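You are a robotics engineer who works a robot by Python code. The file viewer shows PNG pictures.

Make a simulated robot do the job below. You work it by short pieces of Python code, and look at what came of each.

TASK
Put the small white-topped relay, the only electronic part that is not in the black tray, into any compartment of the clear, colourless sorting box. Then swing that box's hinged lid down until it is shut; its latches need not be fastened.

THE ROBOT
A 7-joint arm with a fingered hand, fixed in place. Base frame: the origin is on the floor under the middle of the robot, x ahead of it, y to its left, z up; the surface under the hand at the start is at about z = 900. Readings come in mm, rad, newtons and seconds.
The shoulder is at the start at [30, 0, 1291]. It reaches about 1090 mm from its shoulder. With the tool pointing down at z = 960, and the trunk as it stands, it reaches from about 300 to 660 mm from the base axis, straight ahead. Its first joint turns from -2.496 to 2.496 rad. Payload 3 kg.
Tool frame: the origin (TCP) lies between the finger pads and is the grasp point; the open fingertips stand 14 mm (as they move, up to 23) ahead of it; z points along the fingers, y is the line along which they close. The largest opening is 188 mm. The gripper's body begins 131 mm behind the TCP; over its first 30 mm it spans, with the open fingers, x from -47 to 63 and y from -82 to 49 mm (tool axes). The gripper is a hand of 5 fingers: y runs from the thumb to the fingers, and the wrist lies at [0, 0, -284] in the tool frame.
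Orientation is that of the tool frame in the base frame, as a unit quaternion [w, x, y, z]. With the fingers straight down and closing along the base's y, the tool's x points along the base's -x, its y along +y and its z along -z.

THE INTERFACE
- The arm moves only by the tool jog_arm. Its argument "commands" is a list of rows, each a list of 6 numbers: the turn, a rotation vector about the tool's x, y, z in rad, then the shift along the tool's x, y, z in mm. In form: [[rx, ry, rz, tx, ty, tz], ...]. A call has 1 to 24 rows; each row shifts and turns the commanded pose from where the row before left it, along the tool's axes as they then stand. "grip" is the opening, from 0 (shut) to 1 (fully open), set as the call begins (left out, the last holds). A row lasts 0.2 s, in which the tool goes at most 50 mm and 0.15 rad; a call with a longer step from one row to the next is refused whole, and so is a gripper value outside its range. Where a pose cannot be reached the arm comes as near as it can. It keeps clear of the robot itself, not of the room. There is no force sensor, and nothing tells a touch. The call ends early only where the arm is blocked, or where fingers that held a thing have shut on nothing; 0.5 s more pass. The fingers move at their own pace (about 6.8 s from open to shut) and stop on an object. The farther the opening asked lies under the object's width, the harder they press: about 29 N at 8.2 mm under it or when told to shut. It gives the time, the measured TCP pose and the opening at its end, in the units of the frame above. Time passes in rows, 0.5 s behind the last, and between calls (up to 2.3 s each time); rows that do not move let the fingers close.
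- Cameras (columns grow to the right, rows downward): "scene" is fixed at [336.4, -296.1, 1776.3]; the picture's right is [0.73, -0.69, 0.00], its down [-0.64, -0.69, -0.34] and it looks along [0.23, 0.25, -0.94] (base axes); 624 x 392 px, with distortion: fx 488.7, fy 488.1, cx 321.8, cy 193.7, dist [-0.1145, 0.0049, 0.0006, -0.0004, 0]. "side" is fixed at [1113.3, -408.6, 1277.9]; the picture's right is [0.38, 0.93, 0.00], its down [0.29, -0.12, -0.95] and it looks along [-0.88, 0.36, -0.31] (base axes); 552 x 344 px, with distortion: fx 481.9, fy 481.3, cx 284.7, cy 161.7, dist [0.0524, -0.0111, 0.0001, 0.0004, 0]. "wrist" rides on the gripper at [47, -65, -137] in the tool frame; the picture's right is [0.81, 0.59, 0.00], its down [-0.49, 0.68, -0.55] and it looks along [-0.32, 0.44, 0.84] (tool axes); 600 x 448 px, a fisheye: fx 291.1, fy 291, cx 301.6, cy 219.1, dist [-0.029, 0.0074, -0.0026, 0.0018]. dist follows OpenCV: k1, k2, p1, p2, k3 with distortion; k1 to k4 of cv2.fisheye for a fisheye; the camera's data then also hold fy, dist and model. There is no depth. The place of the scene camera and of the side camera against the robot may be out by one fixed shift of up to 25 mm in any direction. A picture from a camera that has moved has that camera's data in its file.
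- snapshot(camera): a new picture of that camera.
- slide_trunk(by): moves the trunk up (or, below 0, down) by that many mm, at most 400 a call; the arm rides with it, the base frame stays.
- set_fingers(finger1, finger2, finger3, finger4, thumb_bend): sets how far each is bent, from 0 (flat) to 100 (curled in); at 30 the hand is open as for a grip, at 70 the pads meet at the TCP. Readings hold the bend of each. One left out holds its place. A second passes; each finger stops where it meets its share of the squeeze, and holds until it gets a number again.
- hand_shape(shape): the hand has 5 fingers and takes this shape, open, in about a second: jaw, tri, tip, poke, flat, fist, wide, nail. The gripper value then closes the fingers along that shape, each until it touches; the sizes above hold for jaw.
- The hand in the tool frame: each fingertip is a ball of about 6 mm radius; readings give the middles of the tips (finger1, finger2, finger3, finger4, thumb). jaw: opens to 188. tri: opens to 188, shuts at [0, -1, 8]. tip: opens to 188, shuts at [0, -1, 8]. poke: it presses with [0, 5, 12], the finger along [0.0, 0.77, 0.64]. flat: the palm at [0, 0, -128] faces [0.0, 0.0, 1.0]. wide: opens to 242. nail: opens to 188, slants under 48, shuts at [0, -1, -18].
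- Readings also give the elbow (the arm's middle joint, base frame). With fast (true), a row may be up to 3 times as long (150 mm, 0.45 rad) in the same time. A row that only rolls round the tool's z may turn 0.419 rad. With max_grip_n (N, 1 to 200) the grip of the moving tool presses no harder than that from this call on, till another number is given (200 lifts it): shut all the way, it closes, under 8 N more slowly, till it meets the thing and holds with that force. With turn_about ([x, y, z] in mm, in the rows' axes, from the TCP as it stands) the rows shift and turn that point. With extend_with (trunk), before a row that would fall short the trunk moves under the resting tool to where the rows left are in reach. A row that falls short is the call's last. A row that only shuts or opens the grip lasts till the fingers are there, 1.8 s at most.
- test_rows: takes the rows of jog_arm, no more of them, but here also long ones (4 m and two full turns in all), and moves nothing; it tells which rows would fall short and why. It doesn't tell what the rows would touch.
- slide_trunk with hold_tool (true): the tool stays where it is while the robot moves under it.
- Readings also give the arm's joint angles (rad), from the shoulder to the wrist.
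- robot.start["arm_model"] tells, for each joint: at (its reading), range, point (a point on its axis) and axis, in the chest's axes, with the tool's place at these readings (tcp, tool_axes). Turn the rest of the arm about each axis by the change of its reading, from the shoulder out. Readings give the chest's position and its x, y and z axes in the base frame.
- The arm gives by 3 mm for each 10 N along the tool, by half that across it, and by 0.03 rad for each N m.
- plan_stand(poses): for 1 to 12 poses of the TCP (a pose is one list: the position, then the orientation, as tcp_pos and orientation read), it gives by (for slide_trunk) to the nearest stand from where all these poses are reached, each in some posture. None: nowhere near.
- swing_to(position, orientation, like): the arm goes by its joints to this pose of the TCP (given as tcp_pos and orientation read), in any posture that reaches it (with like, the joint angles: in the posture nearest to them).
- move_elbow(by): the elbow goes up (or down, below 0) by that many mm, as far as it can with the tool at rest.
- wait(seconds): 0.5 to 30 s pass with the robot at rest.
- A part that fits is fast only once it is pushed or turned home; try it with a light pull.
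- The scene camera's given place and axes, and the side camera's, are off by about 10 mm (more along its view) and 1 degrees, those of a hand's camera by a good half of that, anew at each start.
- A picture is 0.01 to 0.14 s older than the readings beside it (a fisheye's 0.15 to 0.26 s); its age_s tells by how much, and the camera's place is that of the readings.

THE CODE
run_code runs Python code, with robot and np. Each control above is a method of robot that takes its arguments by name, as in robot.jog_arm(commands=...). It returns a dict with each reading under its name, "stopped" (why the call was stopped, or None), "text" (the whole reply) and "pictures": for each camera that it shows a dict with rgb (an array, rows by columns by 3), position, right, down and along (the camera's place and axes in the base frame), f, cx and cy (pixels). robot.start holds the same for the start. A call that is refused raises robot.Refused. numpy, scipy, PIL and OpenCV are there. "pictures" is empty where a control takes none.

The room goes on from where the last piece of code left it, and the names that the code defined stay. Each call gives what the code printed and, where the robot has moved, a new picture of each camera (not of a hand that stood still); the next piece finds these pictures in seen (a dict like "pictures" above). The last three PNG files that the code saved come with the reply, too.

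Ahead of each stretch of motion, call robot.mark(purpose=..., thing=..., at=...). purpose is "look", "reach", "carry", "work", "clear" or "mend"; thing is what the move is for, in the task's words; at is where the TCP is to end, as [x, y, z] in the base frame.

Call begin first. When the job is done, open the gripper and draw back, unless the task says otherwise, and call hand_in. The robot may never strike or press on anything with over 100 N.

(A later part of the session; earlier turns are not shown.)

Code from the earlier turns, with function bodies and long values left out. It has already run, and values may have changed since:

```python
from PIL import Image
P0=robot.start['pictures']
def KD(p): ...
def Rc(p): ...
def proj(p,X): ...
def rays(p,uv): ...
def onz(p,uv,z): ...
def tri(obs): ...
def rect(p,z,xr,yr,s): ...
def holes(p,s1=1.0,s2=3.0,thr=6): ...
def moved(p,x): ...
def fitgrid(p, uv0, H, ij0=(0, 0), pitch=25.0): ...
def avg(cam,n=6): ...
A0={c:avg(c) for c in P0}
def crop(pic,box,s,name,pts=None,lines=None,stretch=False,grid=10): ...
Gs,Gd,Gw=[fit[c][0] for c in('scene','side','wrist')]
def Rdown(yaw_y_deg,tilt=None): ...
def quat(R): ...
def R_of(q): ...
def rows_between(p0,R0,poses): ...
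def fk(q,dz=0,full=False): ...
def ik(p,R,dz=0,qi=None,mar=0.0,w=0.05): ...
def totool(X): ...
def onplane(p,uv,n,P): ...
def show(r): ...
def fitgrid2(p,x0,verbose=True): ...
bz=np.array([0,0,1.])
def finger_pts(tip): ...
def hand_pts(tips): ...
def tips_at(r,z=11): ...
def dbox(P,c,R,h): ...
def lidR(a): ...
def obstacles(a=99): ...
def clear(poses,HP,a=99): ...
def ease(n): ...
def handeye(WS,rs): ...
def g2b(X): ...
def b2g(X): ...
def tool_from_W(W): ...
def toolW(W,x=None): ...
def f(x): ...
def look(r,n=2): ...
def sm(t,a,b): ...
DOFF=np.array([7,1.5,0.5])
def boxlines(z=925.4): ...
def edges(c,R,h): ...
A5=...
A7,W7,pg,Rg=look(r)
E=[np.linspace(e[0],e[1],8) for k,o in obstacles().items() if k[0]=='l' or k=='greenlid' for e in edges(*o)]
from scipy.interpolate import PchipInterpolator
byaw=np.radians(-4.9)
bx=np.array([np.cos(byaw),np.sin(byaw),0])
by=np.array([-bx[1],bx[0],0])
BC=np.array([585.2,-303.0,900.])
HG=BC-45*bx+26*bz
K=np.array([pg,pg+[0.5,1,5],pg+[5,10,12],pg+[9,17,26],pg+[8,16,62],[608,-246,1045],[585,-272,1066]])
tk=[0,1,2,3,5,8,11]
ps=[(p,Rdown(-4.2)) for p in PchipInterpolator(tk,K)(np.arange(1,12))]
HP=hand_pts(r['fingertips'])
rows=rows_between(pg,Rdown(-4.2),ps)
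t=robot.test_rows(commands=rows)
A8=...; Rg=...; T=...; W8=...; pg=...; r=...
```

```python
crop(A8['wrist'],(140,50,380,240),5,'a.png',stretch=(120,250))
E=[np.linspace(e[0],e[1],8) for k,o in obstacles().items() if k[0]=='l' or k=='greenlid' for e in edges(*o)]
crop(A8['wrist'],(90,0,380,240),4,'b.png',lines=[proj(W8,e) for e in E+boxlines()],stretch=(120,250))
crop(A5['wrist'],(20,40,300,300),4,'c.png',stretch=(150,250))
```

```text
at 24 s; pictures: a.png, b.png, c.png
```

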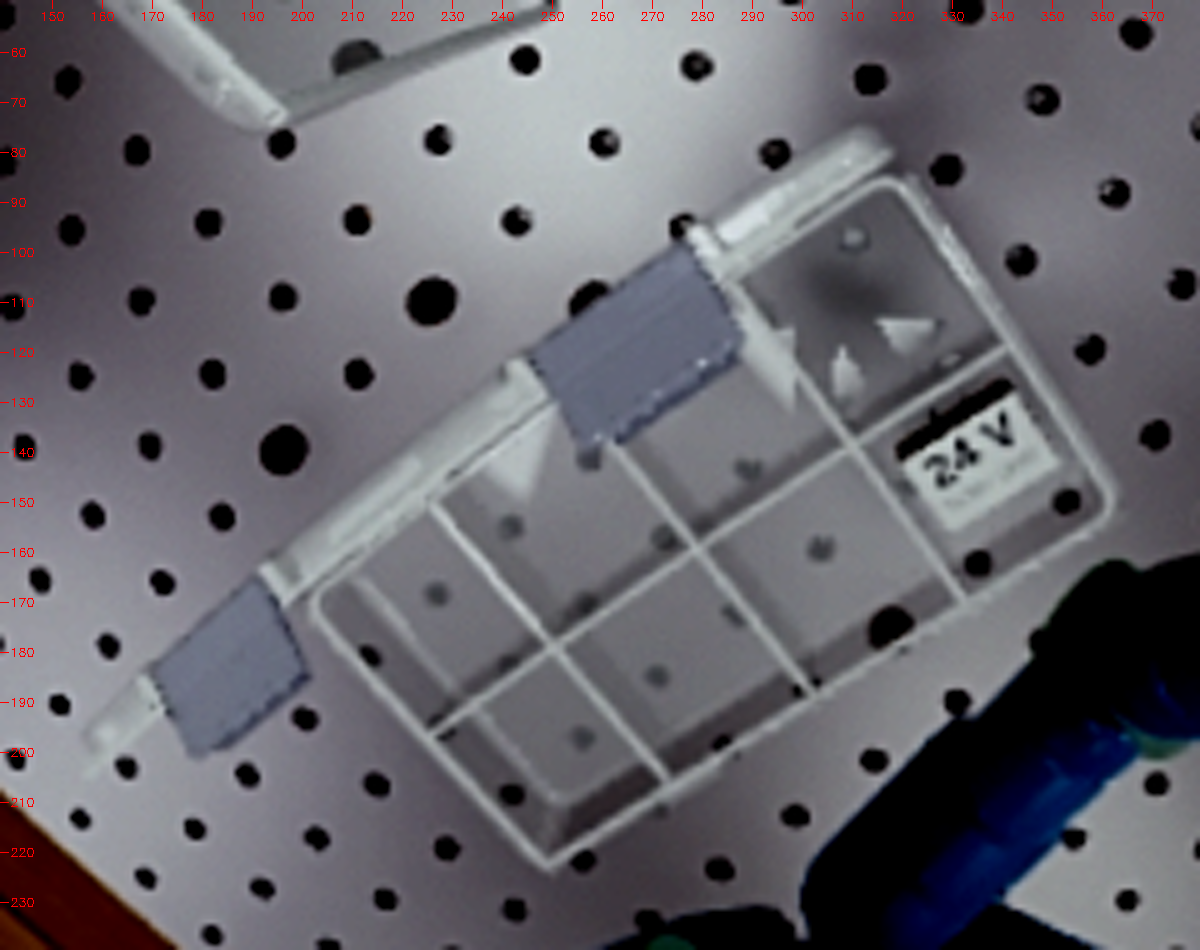

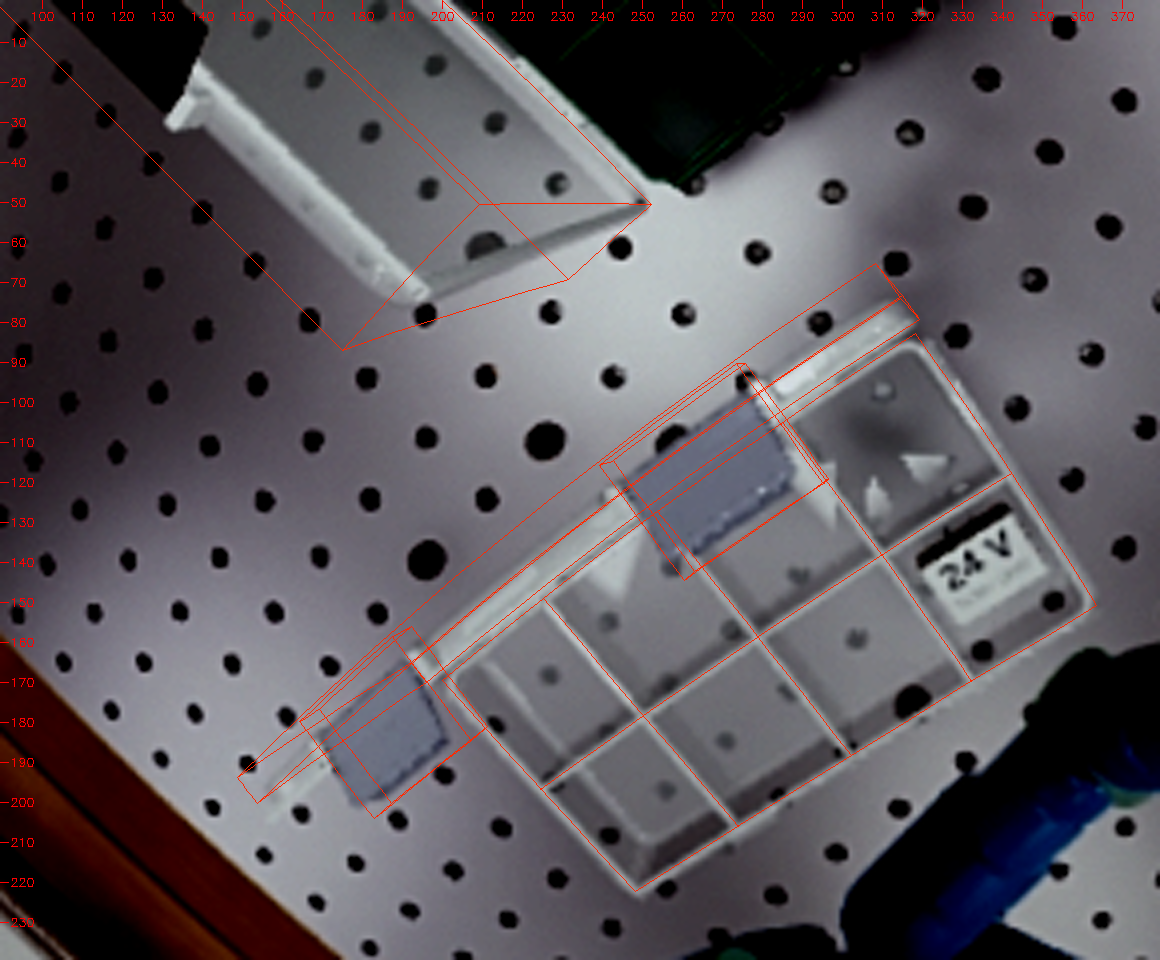

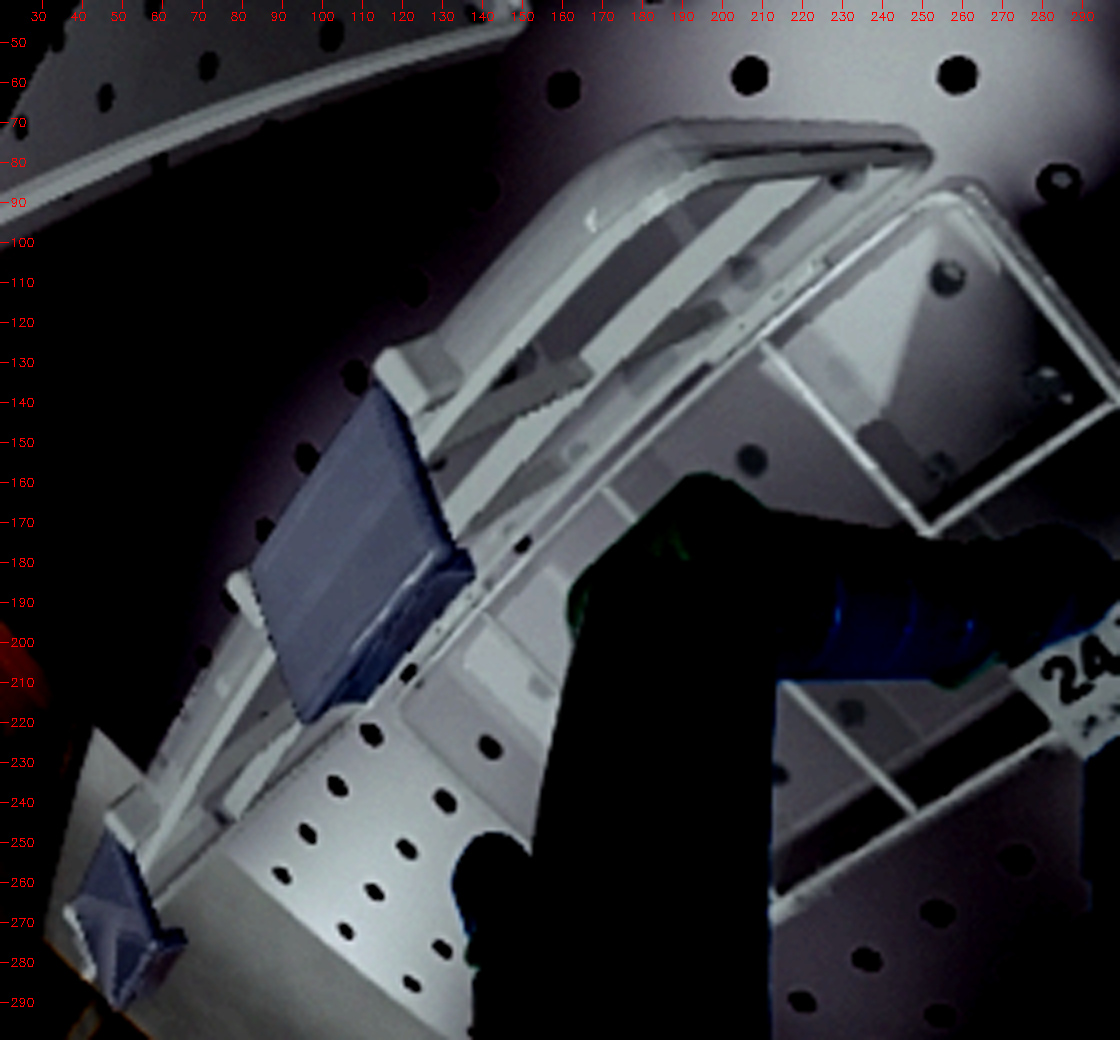

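```python
print(tri([(Gs,[382,284.5]),(W8,[196,74])]),tri([(Gs,[384.5,287]),(W8,[190,76])]))
def poke_pts(tip):
    out=[]
    for a in (-18,54,126,198):
        u=np.array([np.cos(np.radians(a)),np.sin(np.radians(a)),0]);P=np.array([[36,-137],[85,-74],[48,-42],[13,-46.]])
        P=np.concatenate([np.linspace(P[i],P[i+1],12) for i in range(3)]);out.append(P[:,:1]*u+P[:,1:]*bz)
    P=np.array([[0,-36,-137],[0,-46,-60],[0,-21,-13],tip]);out.append(np.concatenate([np.linspace(P[i],P[i+1],12) for i in range(3)]))
    return np.concatenate(out)
TIP=np.array([0.3,6.5,8.5]); PP=poke_pts(TIP)
YL=-11; az=np.radians(-26.5); tang=np.array([np.sin(az),-np.cos(az),0])
def lidpose(a,n=8,rho=76):
    tip=HG+lidR(a)@[rho,YL,n]; R=Rdown(-20,tang*8*np.clip((85-a)/65,0,1)); return tip-R@TIP,R
print(lidpose(0)[1][:,2])
pb=lidpose(104)[0]
K=np.array([pg,[560,-290,1062],[522,-305,1052],pb+[1,0,28],pb+[0,0,9],pb])
tt=np.arange(1,11); Pk=PchipInterpolator([0,2.5,5,7,8.7,10],K)(tt)
ps1=[(p,Rdown(-4.2-15.8*sm(t,0,5))) for p,t in zip(Pk,tt)]
ps2=[lidpose(a) for a in (101,97.5,94,90,85,80,75,70)]
ps3=[lidpose(a) for a in (60,50,40,30,20,10,0,-3)]
for p in ps1+ps2[:3]: print(p[0],{k:float(v) for k,v in clear([p],PP,96).items()})
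print(robot.test_rows(commands=rows_between(pg,Rdown(-4.2),ps1[1::2]+ps2+ps3))['text'])
Hh=PP@Rg.T+pg
crop(A8['side'],(130,40,330,240),5,'a.png',pts=proj(Gd,Hh[11::12]))
```

```text
(array([ 485.21, -264.61, 1046.17]), [array([1. , 0.1]), array([ 0.4, -2.5])]) (array([ 484.27, -268.78, 1046.81]), [array([0.1, 0. ]), array([ 0. , -0.2])])
[ 0.12 -0.06 -0.99]
[ 576.45 -279.   1064.88] {'lid': 53.7, 'latch1': 35.9, 'latch2': 57.0, 'greenlid': 59.0, 'green': 150.8, 'tray': 185.0}
[ 565.87 -286.53 1063.07] {'lid': 46.2, 'latch1': 29.8, 'latch2': 45.4, 'greenlid': 49.7, 'green': 145.2, 'tray': 195.1}
[ 552.94 -293.65 1060.7 ] {'lid': 36.8, 'latch1': 26.1, 'latch2': 33.6, 'greenlid': 38.9, 'green': 138.8, 'tray': 205.2}
[ 535.86 -301.03 1057.  ] {'lid': 25.7, 'latch1': 28.6, 'latch2': 23.7, 'greenlid': 26.6, 'green': 131.0, 'tray': 215.3}
[ 522. -305. 1052.] {'lid': 19.1, 'latch1': 30.8, 'latch2': 17.6, 'greenlid': 18.9, 'green': 123.7, 'tray': 221.2}
[ 513.   -305.68 1044.23] {'lid': 12.4, 'latch1': 29.2, 'latch2': 11.9, 'greenlid': 15.0, 'green': 115.0, 'tray': 220.7}
[ 508.16 -305.94 1034.31] {'lid': 5.4, 'latch1': 28.5, 'latch2': 8.7, 'greenlid': 13.4, 'green': 105.8, 'tray': 216.2}
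[ 507.35 -305.94 1022.69] {'lid': 1.1, 'latch1': 28.8, 'latch2': 9.2, 'greenlid': 11.4, 'green': 96.6, 'tray': 208.4}
[ 507.16 -305.94 1012.86] {'lid': 2.3, 'latch1': 26.2, 'latch2': 11.7, 'greenlid': 9.6, 'green': 89.3, 'tray': 201.7}
[ 507.16 -305.94 1006.31] {'lid': 3.0, 'latch1': 20.8, 'latch2': 15.5, 'greenlid': 8.4, 'green': 84.7, 'tray': 197.4}
[ 510.94 -306.27 1007.58] {'lid': -0.9, 'latch1': 22.5, 'latch2': 13.0, 'greenlid': 8.9, 'green': 86.9, 'tray': 196.1}
[ 515.43 -306.65 1008.81] {'lid': -5.5, 'latch1': 22.1, 'latch2': 10.7, 'greenlid': 9.6, 'green': 89.5, 'tray': 194.4}
[ 519.98 -307.04 1009.76] {'lid': -9.0, 'latch1': 21.6, 'latch2': 9.0, 'greenlid': 10.1, 'green': 92.0, 'tray': 192.7}
every row is in reach
fingertips at the last pose, as now bent (base frame): [[610.0, -297.0, 982.0], [622.0, -307.0, 985.0], [617.0, -322.0, 986.0], [601.0, -322.0, 982.0], [623.0, -317.0, 932.0]]
at 24 s; pictures: scene, wrist, side, a.png
```

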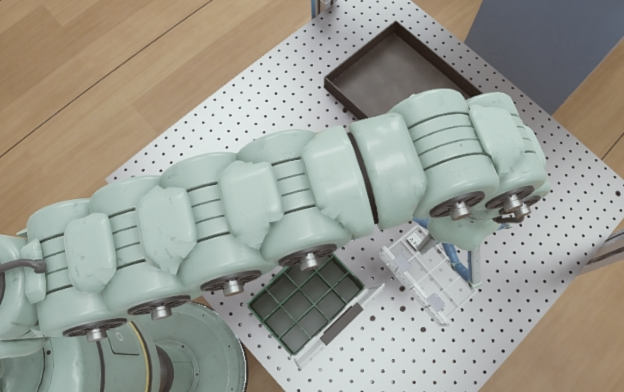

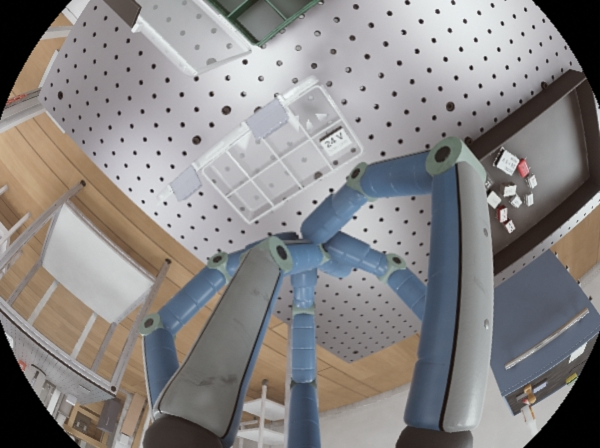

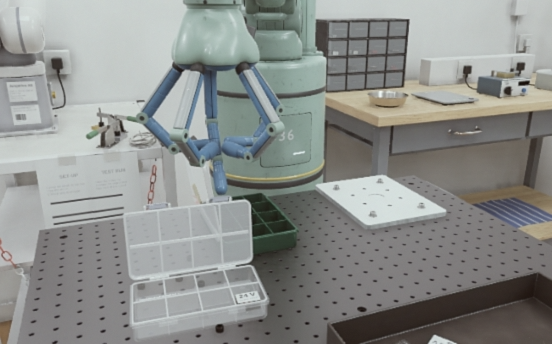

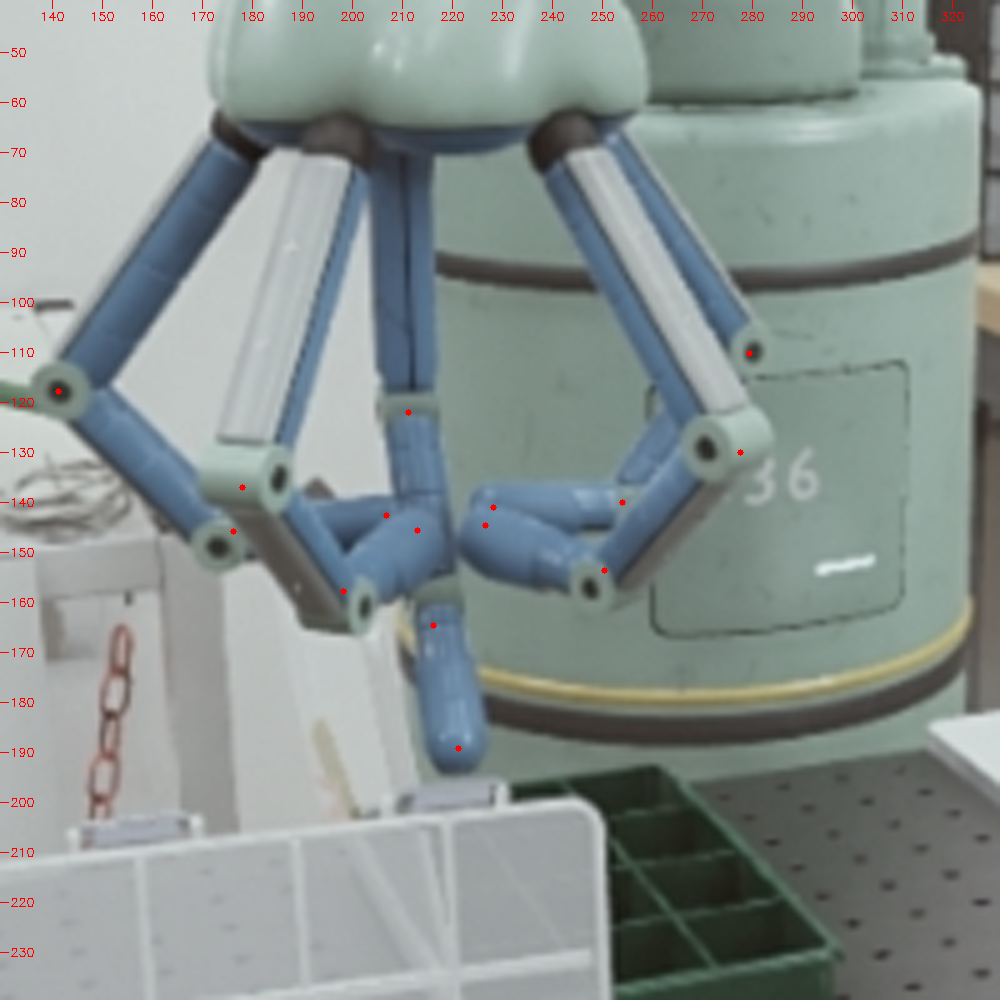

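```python
def lidpose(a,n=8,rho=78):
    tip=HG+lidR(a)@[rho,YL,n]; R=Rdown(-20,tang*8*np.clip((85-a)/65,0,1)); return tip-R@TIP,R
pb=lidpose(105.5)[0]
K=np.array([pg,[560,-290,1062],[521,-305,1053],pb+[1,0,28],pb+[0,0,9],pb])
Pk=PchipInterpolator([0,2.5,5,7,8.7,10],K)(tt)
ps1=[(p,Rdown(-4.2-15.8*sm(t,0,5))) for p,t in zip(Pk,tt)]
print(clear(ps1,PP,96))
robot.mark(purpose='reach',thing="clear sorting box's hinged lid",at=[float(v) for v in (pb+DOFF).round()])
r=robot.jog_arm(commands=rows_between(pg,Rdown(-4.2),ps1)); show(r); CMD=ps1[-1]
A9,W9,pg,Rg=look(r); print(CMD[0])
T=np.array(r['fingertips'])@Rg.T+pg; print((T[4]-HG)@lidR(98))
crop(A9['side'],(110,90,290,290),5,'a.png',pts=proj(Gd,T))
```

```text
{'lid': np.float64(3.5), 'latch1': np.float64(21.6), 'latch2': np.float64(10.5), 'greenlid': np.float64(8.4), 'green': np.float64(84.7), 'tray': np.float64(184.9)}
{'stopped': None, 'time': 26.3, 'tcp_pos': [512.6, -305.9, 1007.8], 'orientation': [-0.001, 0.817, 0.577, 0.0], 'finger_gap': 0.1, 'shape': 'poke', 'bend': [77.0, 77.0, 77.0, 77.0, 32.0], 'fingertips': [[14.6, -5.3, -50.9], [9.1, 11.9, -51.2], [-9.1, 13.3, -51.2], [-14.5, -4.3, -50.3], [0.4, 0.4, 7.6]], 'joint angles': [0.365, 0.349, 0.154, 0.215, -0.159, 0.405, -0.236], 'elbow': [367.2, -210.7, 1430.6], "joints allow a turn about the tool's z of": [3.491, -2.793], 'trunk travel left (down, up)': [-250.0, 240.0], 'chest position': [-0.7, -0.7, 1224.9]}
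182 0.25 [0.26 0.34 0.42] [-11.6   2.3   5.1]
tool in grid [ 505.27 -307.42 1009.48] reading-grid [ 7.33  1.52 -1.68] yaw -19.56 z [ 0. -0. -1.]
[ 504.76 -305.74 1007.53]
[ 79.84 -10.95  22.86]
at 26 s; pictures: scene, wrist, side, a.png
```

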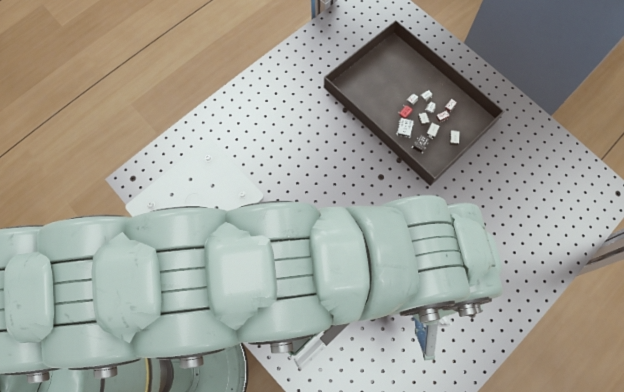

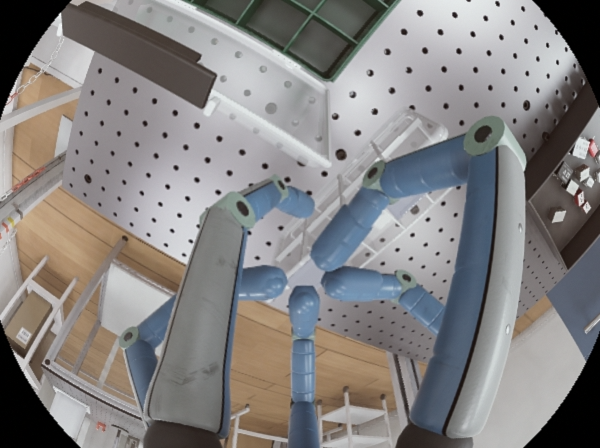

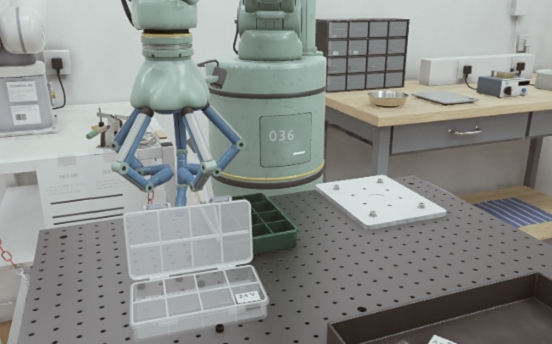

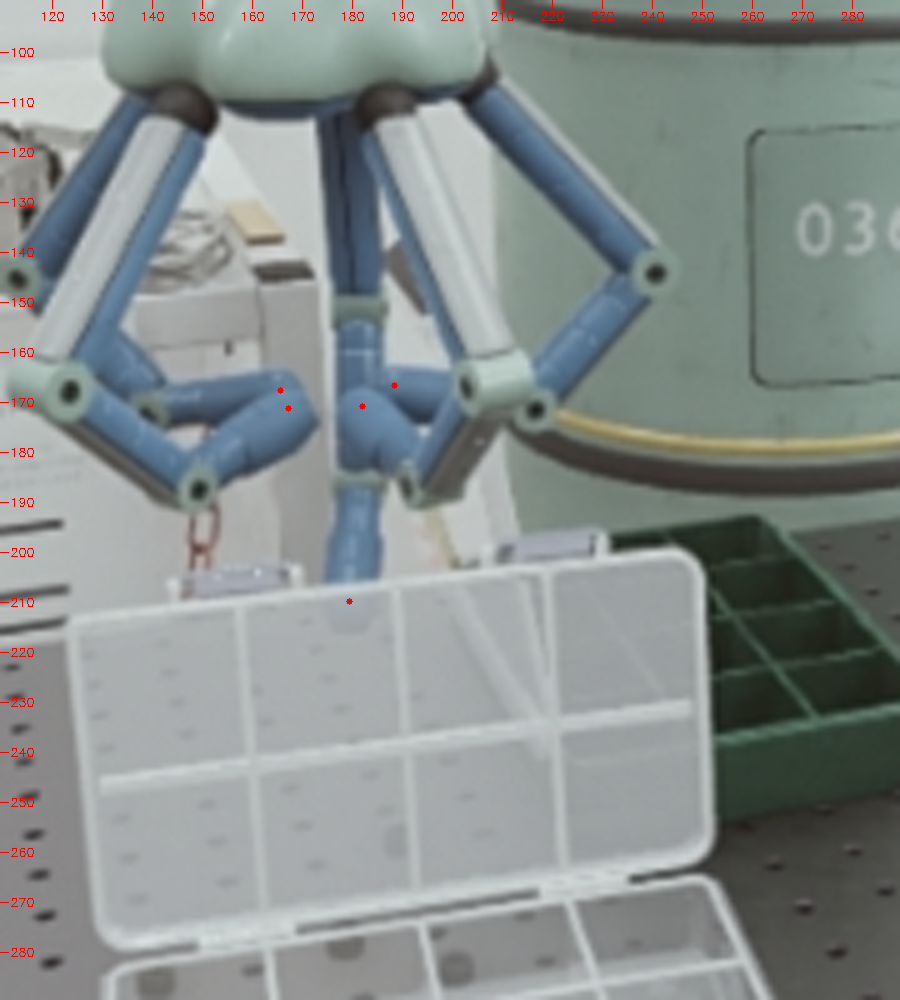

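```python
TIP=np.array([0.3,0.5,7.7])
ps2=[lidpose(a) for a in (106,102,98.5,95,91,87,82,77,72,67,63)]
robot.mark(purpose='work',thing="clear sorting box's hinged lid",at=[float(v) for v in (lidpose(0)[0]+DOFF).round()])
r=robot.jog_arm(commands=rows_between(*CMD,ps2)); show(r); CMD=ps2[-1]
A10,W10,pg,Rg=look(r); print(CMD[0])
T=np.array(r['fingertips'])@Rg.T+pg; print((T[4]-HG)@lidR(63))
def lidlines(a): return [np.linspace(e[0],e[1],8) for e in edges(HG+lidR(a)@[46,0,0],lidR(a),np.array([44,80,2.5]))]
crop(A10['side'],(110,150,290,344),5,'a.png',pts=proj(Gd,T),lines=[proj(Gd,e) for e in lidlines(63)+boxlines()])
```

```text
{'stopped': None, 'time': 29.0, 'tcp_pos': [572.7, -311.7, 1007.1], 'orientation': [0.021, 0.818, 0.575, 0.011], 'finger_gap': 0.1, 'shape': 'poke', 'bend': [77.0, 77.0, 77.0, 77.0, 32.0], 'fingertips': [[14.6, -5.3, -50.9], [9.1, 11.9, -51.2], [-9.1, 13.3, -51.2], [-14.5, -4.3, -50.3], [0.4, 0.4, 7.6]], 'joint angles': [0.325, 0.414, 0.138, 0.117, -0.084, 0.459, -0.229], 'elbow': [395.5, -200.2, 1392.7], "joints allow a turn about the tool's z of": [3.316, -2.967], 'trunk travel left (down, up)': [-250.0, 240.0], 'chest position': [-0.9, -0.7, 1224.9]}
190 0.21 [0.5  0.58 0.28] [-11.9   3.9   3.7]
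tool in grid [ 565.55 -313.74 1006.88] reading-grid [7.15 2.04 0.22] yaw -19.83 z [ 0.04 -0.02 -1.  ]
[ 566.71 -312.48 1006.8 ]
[ 77.64 -12.22   9.09]
at 29 s; pictures: scene, wrist, side, a.png
```

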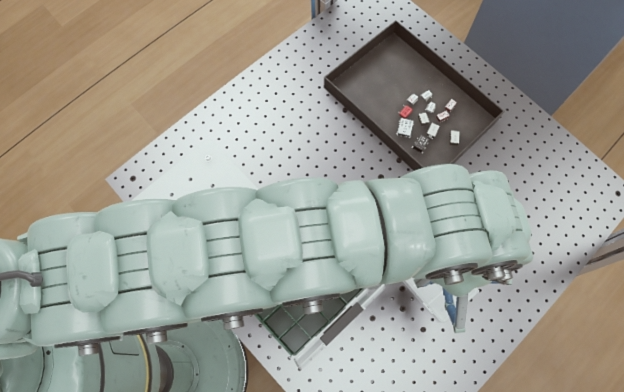

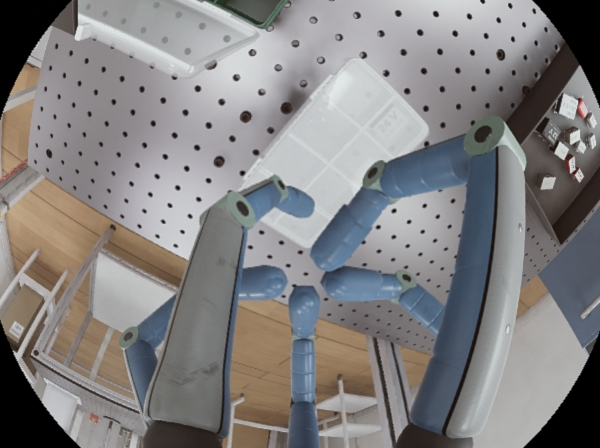

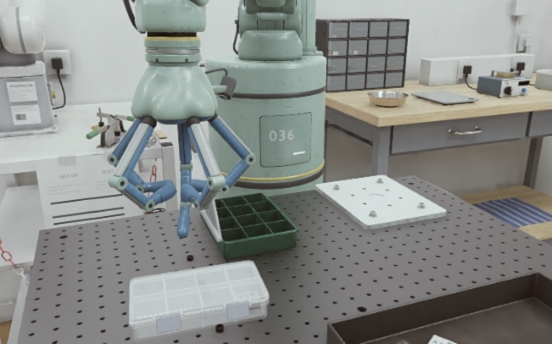

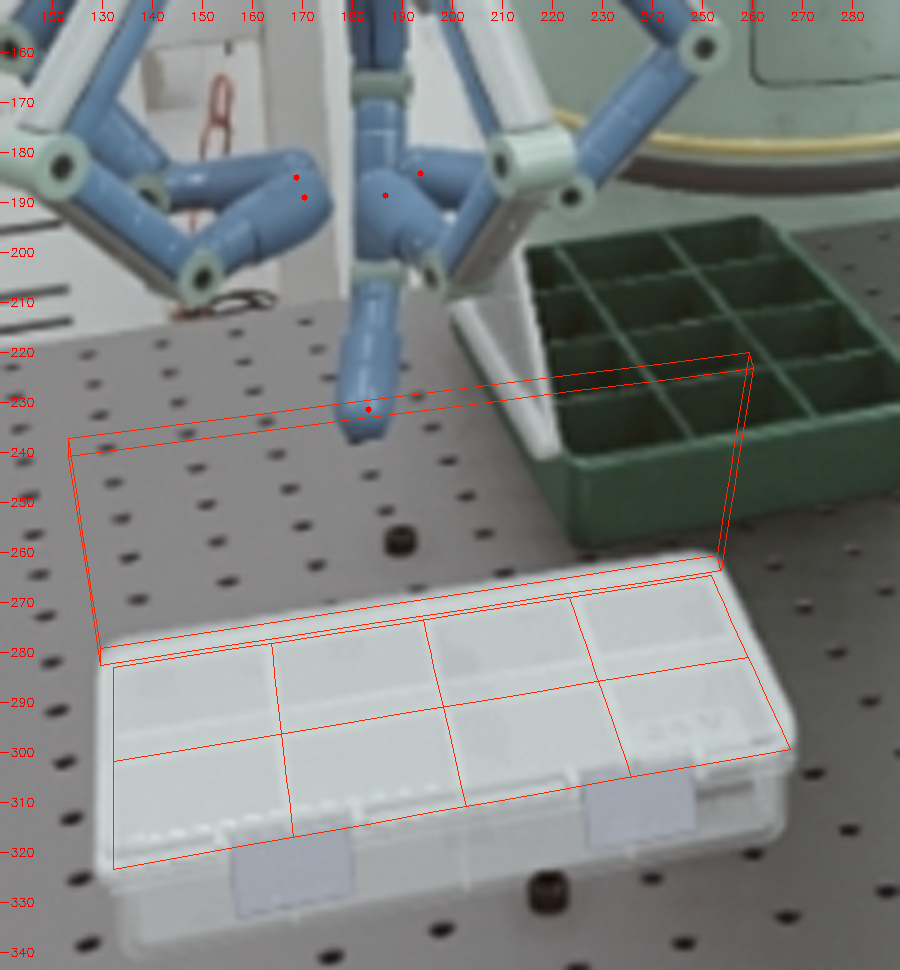

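```python
A10,W10,pg,Rg=look(r,6)
crop(A10['side'],(120,250,280,344),8,'a.png',stretch=(110,225))
crop(A9['side'],(120,250,280,344),8,'b.png',stretch=(110,225))
crop(A10['wrist'],(230,45,440,255),5,'c.png',stretch=(150,245))
```

```text
190 0.21 [0.5  0.59 0.28] [-11.9   3.9   3.8]
tool in grid [ 565.55 -313.73 1006.88] reading-grid [7.15 2.03 0.22] yaw -19.83 z [ 0.04 -0.02 -1.  ]
at 29 s; pictures: a.png, b.png, c.png
```

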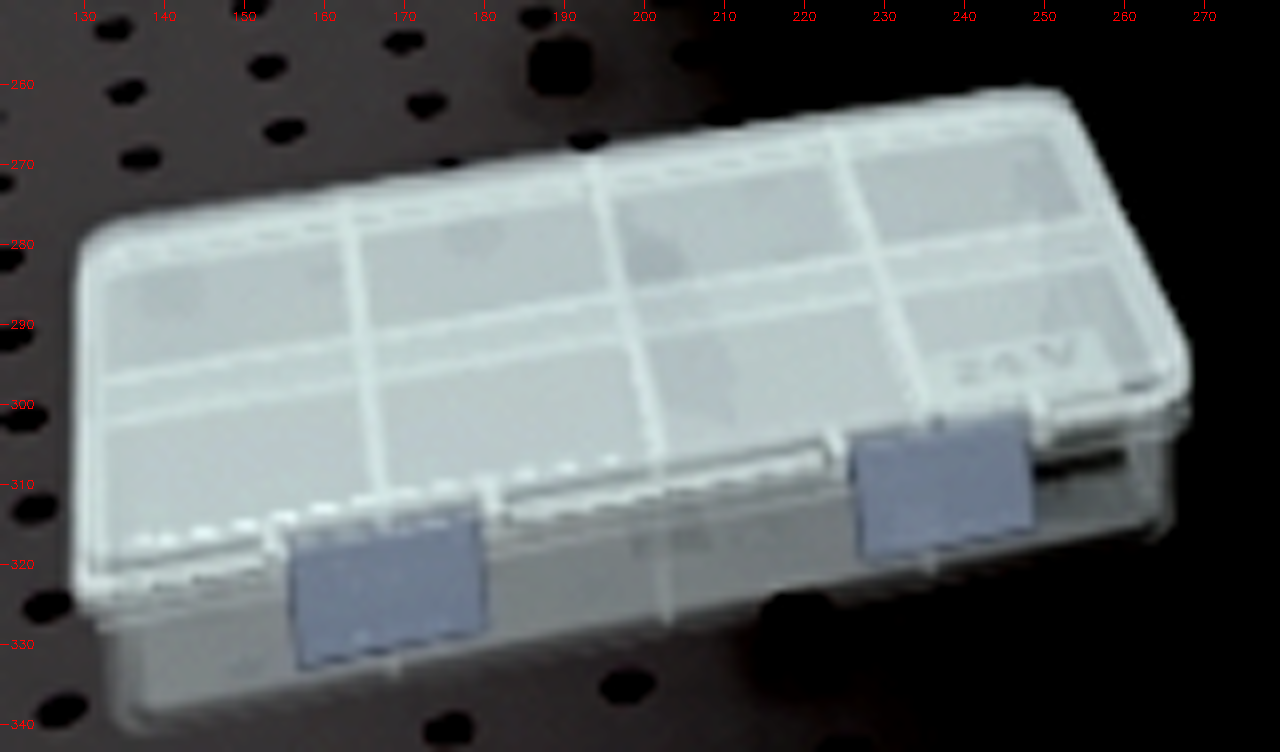

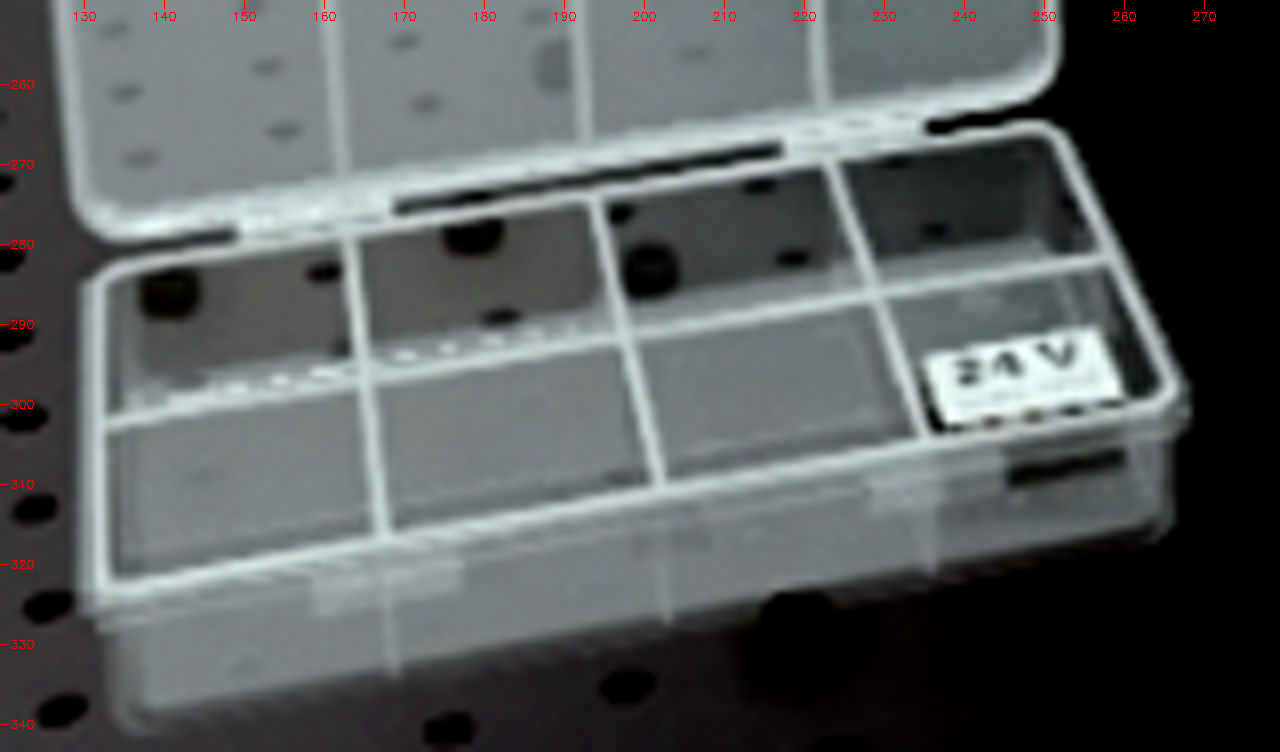

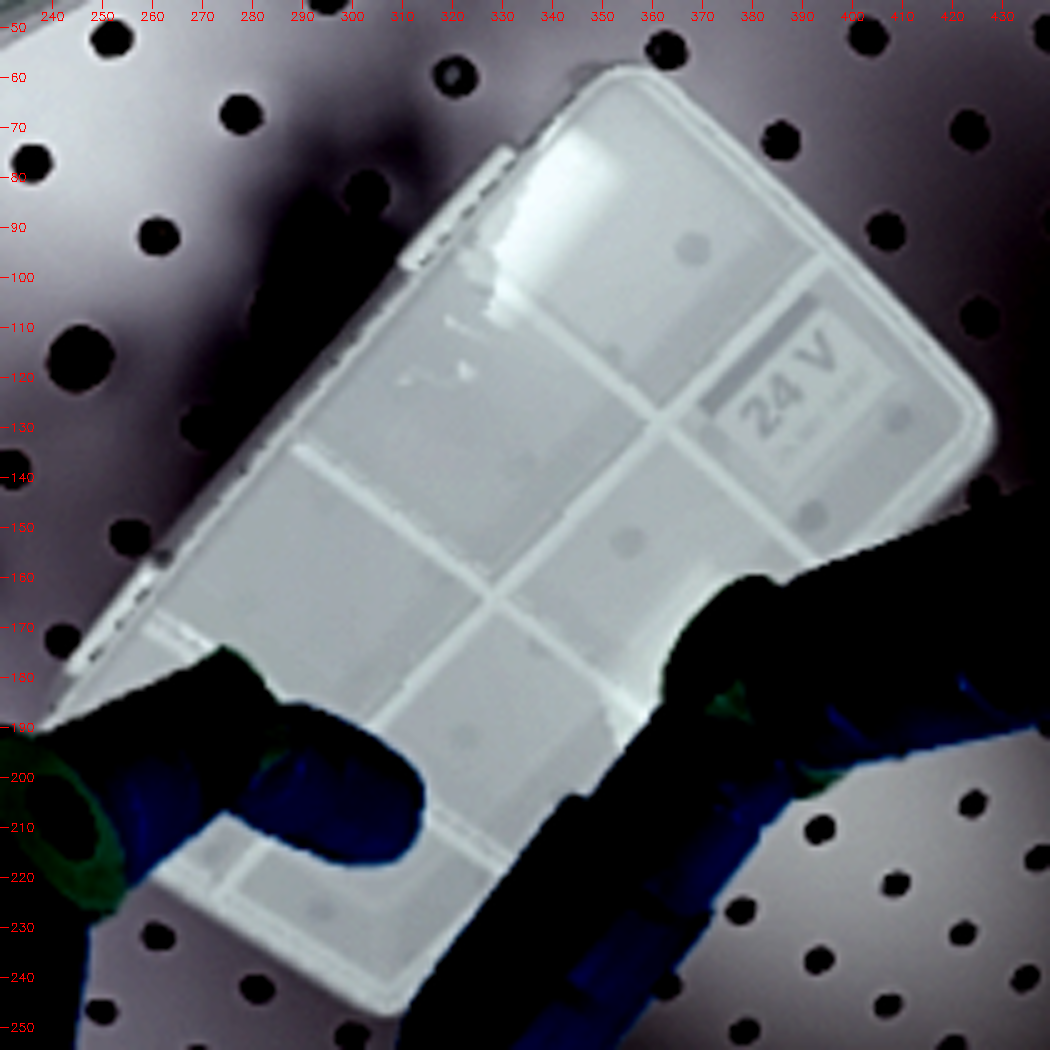

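```python
for n,uv,xl in (('back top',[194,268.7],-44.5),('mid rib top',[197.3,286.3],0),('mid divider',[198,291.2],0),('front top',[202,306.6],44),('front skirt foot',[202,311.3],44.5)):
    print(n,(onplane(Gd,uv,bx,BC+xl*bx)-BC)@np.c_[bx,by,bz])
for n,a,b in (('back corner',[251,261],[356,58]),('front corner',[267.5,294.5],[428,131])):
    X,e=tri([(Gd,a),(W10,b)]);print(n,(X-BC)@np.c_[bx,by,bz],e)
from scipy.optimize import brentq
for uv in ([248.7,315.5],[227,319.3],[180.2,328.5],[156.8,333]):
    g=lambda z:(onz(Gd,uv,z)[0]-HG)@np.c_[bx,by,bz]
    z=brentq(lambda z:np.hypot(g(z)[0],g(z)[2])-99.5,895,930);v=g(z);print(v,'swept',90.3-np.degrees(np.arctan2(v[2],v[0])))
# open angle: wrist camera W8 saw the lid edge-on
v=(W8['position']-HG)@np.c_[bx,by,bz];print('edge-on angle',np.degrees(np.arctan2(v[2],v[0])))
```

```text
back top [-44.5    0.38  30.98]
mid rib top [ 0.   -0.75 32.03]
mid divider [ 0.   -0.24 25.04]
front top [44.   -0.81 32.49]
front skirt foot [44.5  -1.13 26.66]
back corner [-40.74  76.16  31.91] [array([ 0.1, -0. ]), array([-0.1,  0.1])]
front corner [42.29 76.45 32.35] [array([-0.4,  0.1]), array([ 0.5, -0.3])]
[99.07 51.13 -9.29] swept 95.65797623620013
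[99.09 25.67 -9.04] swept 95.51411848849585
[ 99.02 -26.99  -9.79] swept 95.94530516616278
[ 99.   -52.19  -9.94] swept 96.03493646384327
edge-on angle 95.92338628149268
at 29 s; pictures: none, as the robot has not moved
```

```python
pe=np.array([545,-160,1140.])
robot.mark(purpose='clear',thing='clear sorting box',at=[float(v) for v in (pe+DOFF).round()])
t0=(85-63)/65*8
ps=[(np.r_[CMD[0][:2]+(pe-CMD[0])[:2]*sm(t,.15,1),CMD[0][2]+(pe-CMD[0])[2]*sm(t,0,.85)],Rdown(-20,tang*t0*(1-sm(t,0,1)))) for t in np.arange(1,10)/9]
print(clear(ps,PP,0))
r=robot.jog_arm(commands=rows_between(*CMD,ps)); show(r)
r=robot.hand_shape(shape='jaw'); show(r)
A11={c:avg(c,3) for c in P0}
Image.fromarray(np.concatenate([A0['scene']['rgb'][:,220:540],A11['scene']['rgb'][:,220:540]],1)).resize((1280,784),Image.BICUBIC).save('a.png')
crop(A11['side'],(110,120,310,344),5,'b.png')
```

```text
{'lid': np.float64(63.3), 'latch1': np.float64(90.4), 'latch2': np.float64(83.8), 'greenlid': np.float64(33.3), 'green': np.float64(115.7), 'tray': np.float64(176.3)}
{'stopped': None, 'time': 31.1, 'tcp_pos': [551.8, -157.1, 1138.3], 'orientation': [0.003, 0.819, 0.574, 0.0], 'finger_gap': 0.1, 'shape': 'poke', 'bend': [77.0, 77.0, 77.0, 77.0, 32.0], 'fingertips': [[14.6, -5.3, -50.9], [9.1, 11.9, -51.2], [-9.1, 13.3, -51.2], [-14.5, -4.3, -50.3], [0.4, 0.4, 7.6]], 'joint angles': [0.209, 0.269, 0.058, 0.213, -0.087, 0.49, 0.063], 'elbow': [361.8, -100.4, 1519.1], "joints allow a turn about the tool's z of": [2.967, -2.967], 'trunk travel left (down, up)': [-250.0, 240.0], 'chest position': [-0.6, -0.7, 1224.9]}
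{'stopped': None, 'time': 32.0, 'tcp_pos': [551.3, -160.2, 1137.6], 'orientation': [0.003, 0.819, 0.574, -0.001], 'finger_gap': 168.0, 'shape': 'jaw', 'bend': [33.0, 33.0, 33.0, 33.0, 34.0], 'fingertips': [[88.3, -29.0, 8.2], [54.9, 76.3, 9.2], [-54.9, 75.0, 7.8], [-89.0, -29.5, 8.3], [0.0, -97.0, 9.1]], 'joint angles': [0.209, 0.269, 0.059, 0.213, -0.087, 0.492, 0.061], 'elbow': [361.8, -100.4, 1519.1], 'trunk travel left (down, up)': [-250.0, 240.0], 'chest position': [-0.6, -0.8, 1224.9]}
at 32 s; pictures: scene, wrist, side, a.png, b.png
```

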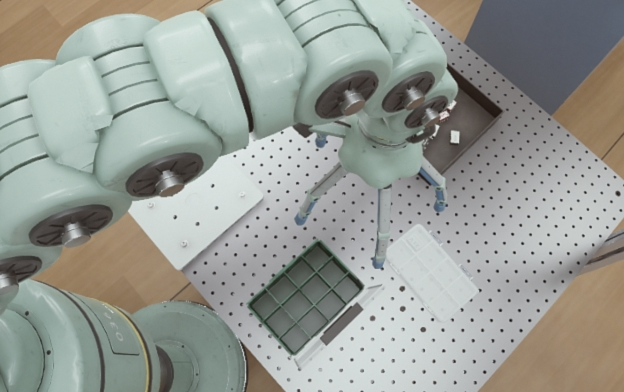

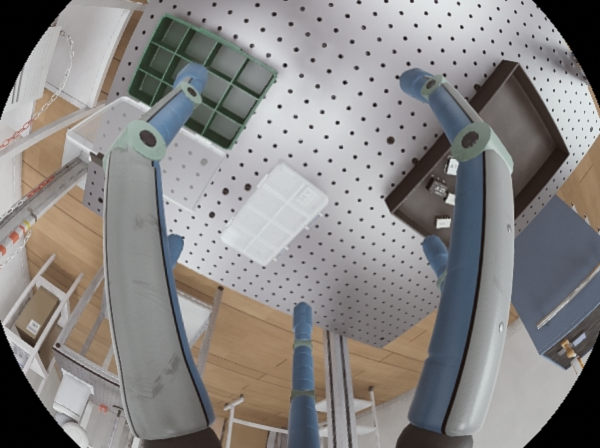

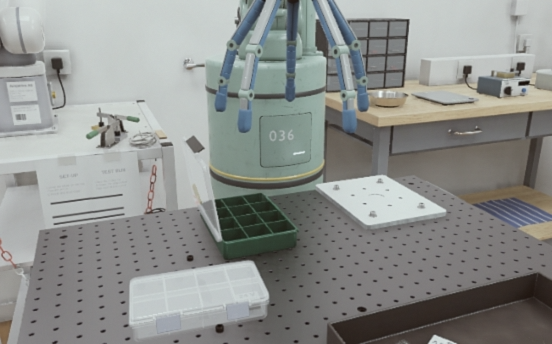

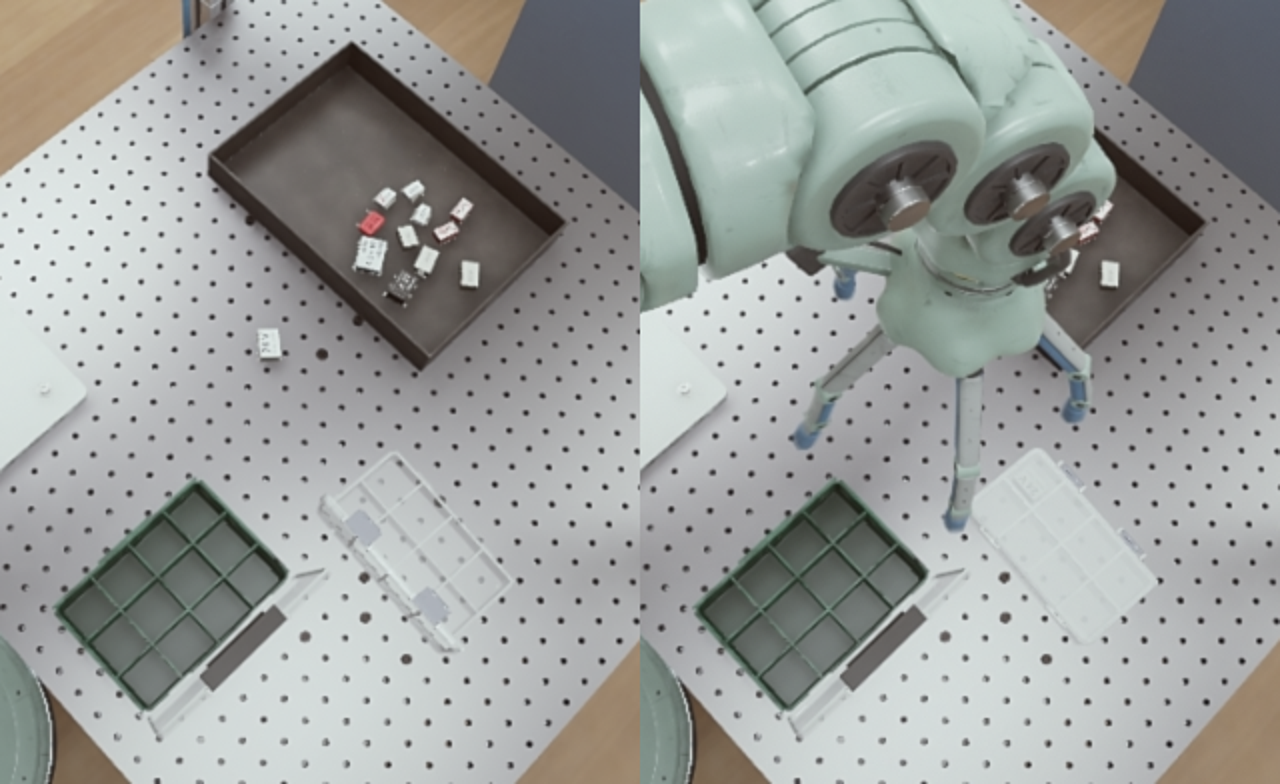

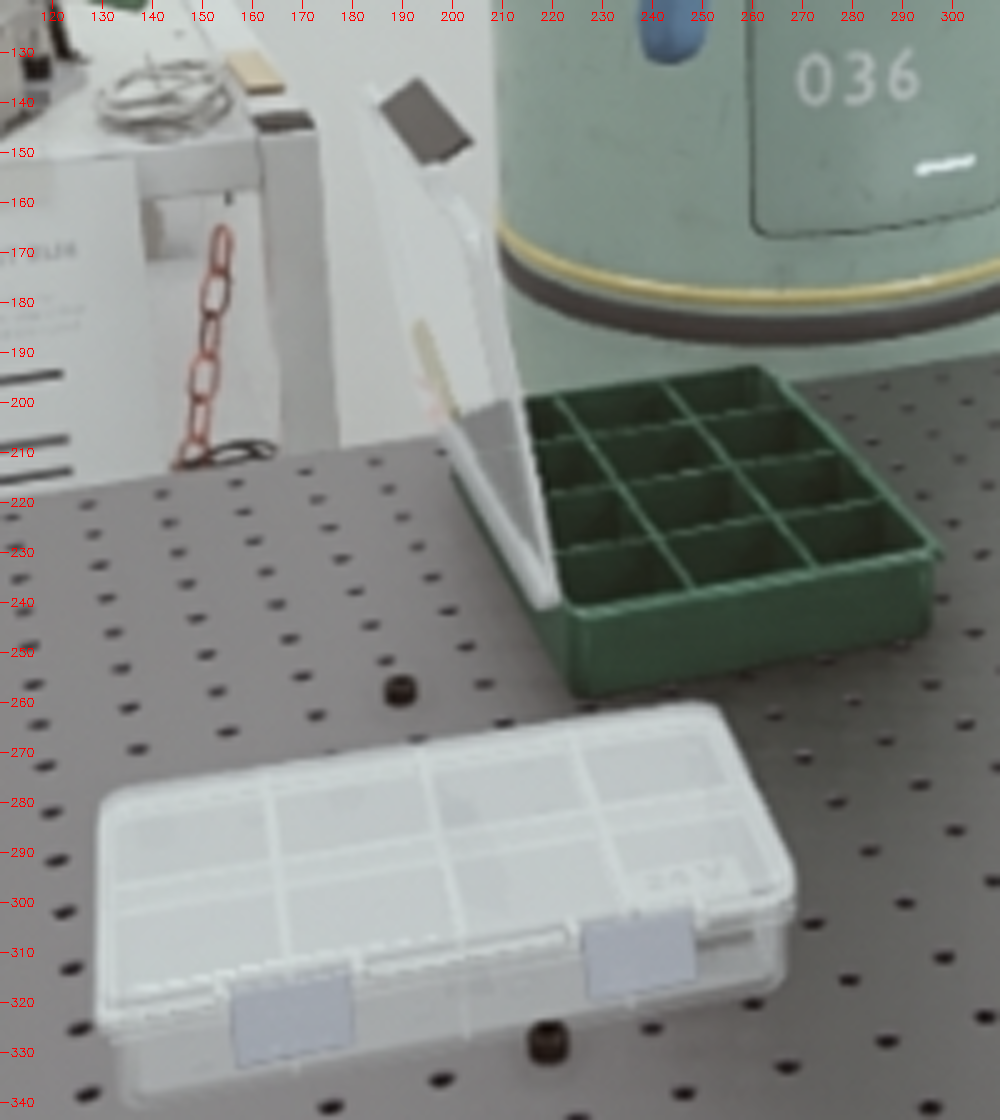

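Request:
hand_in()

```text
Handed in.
```

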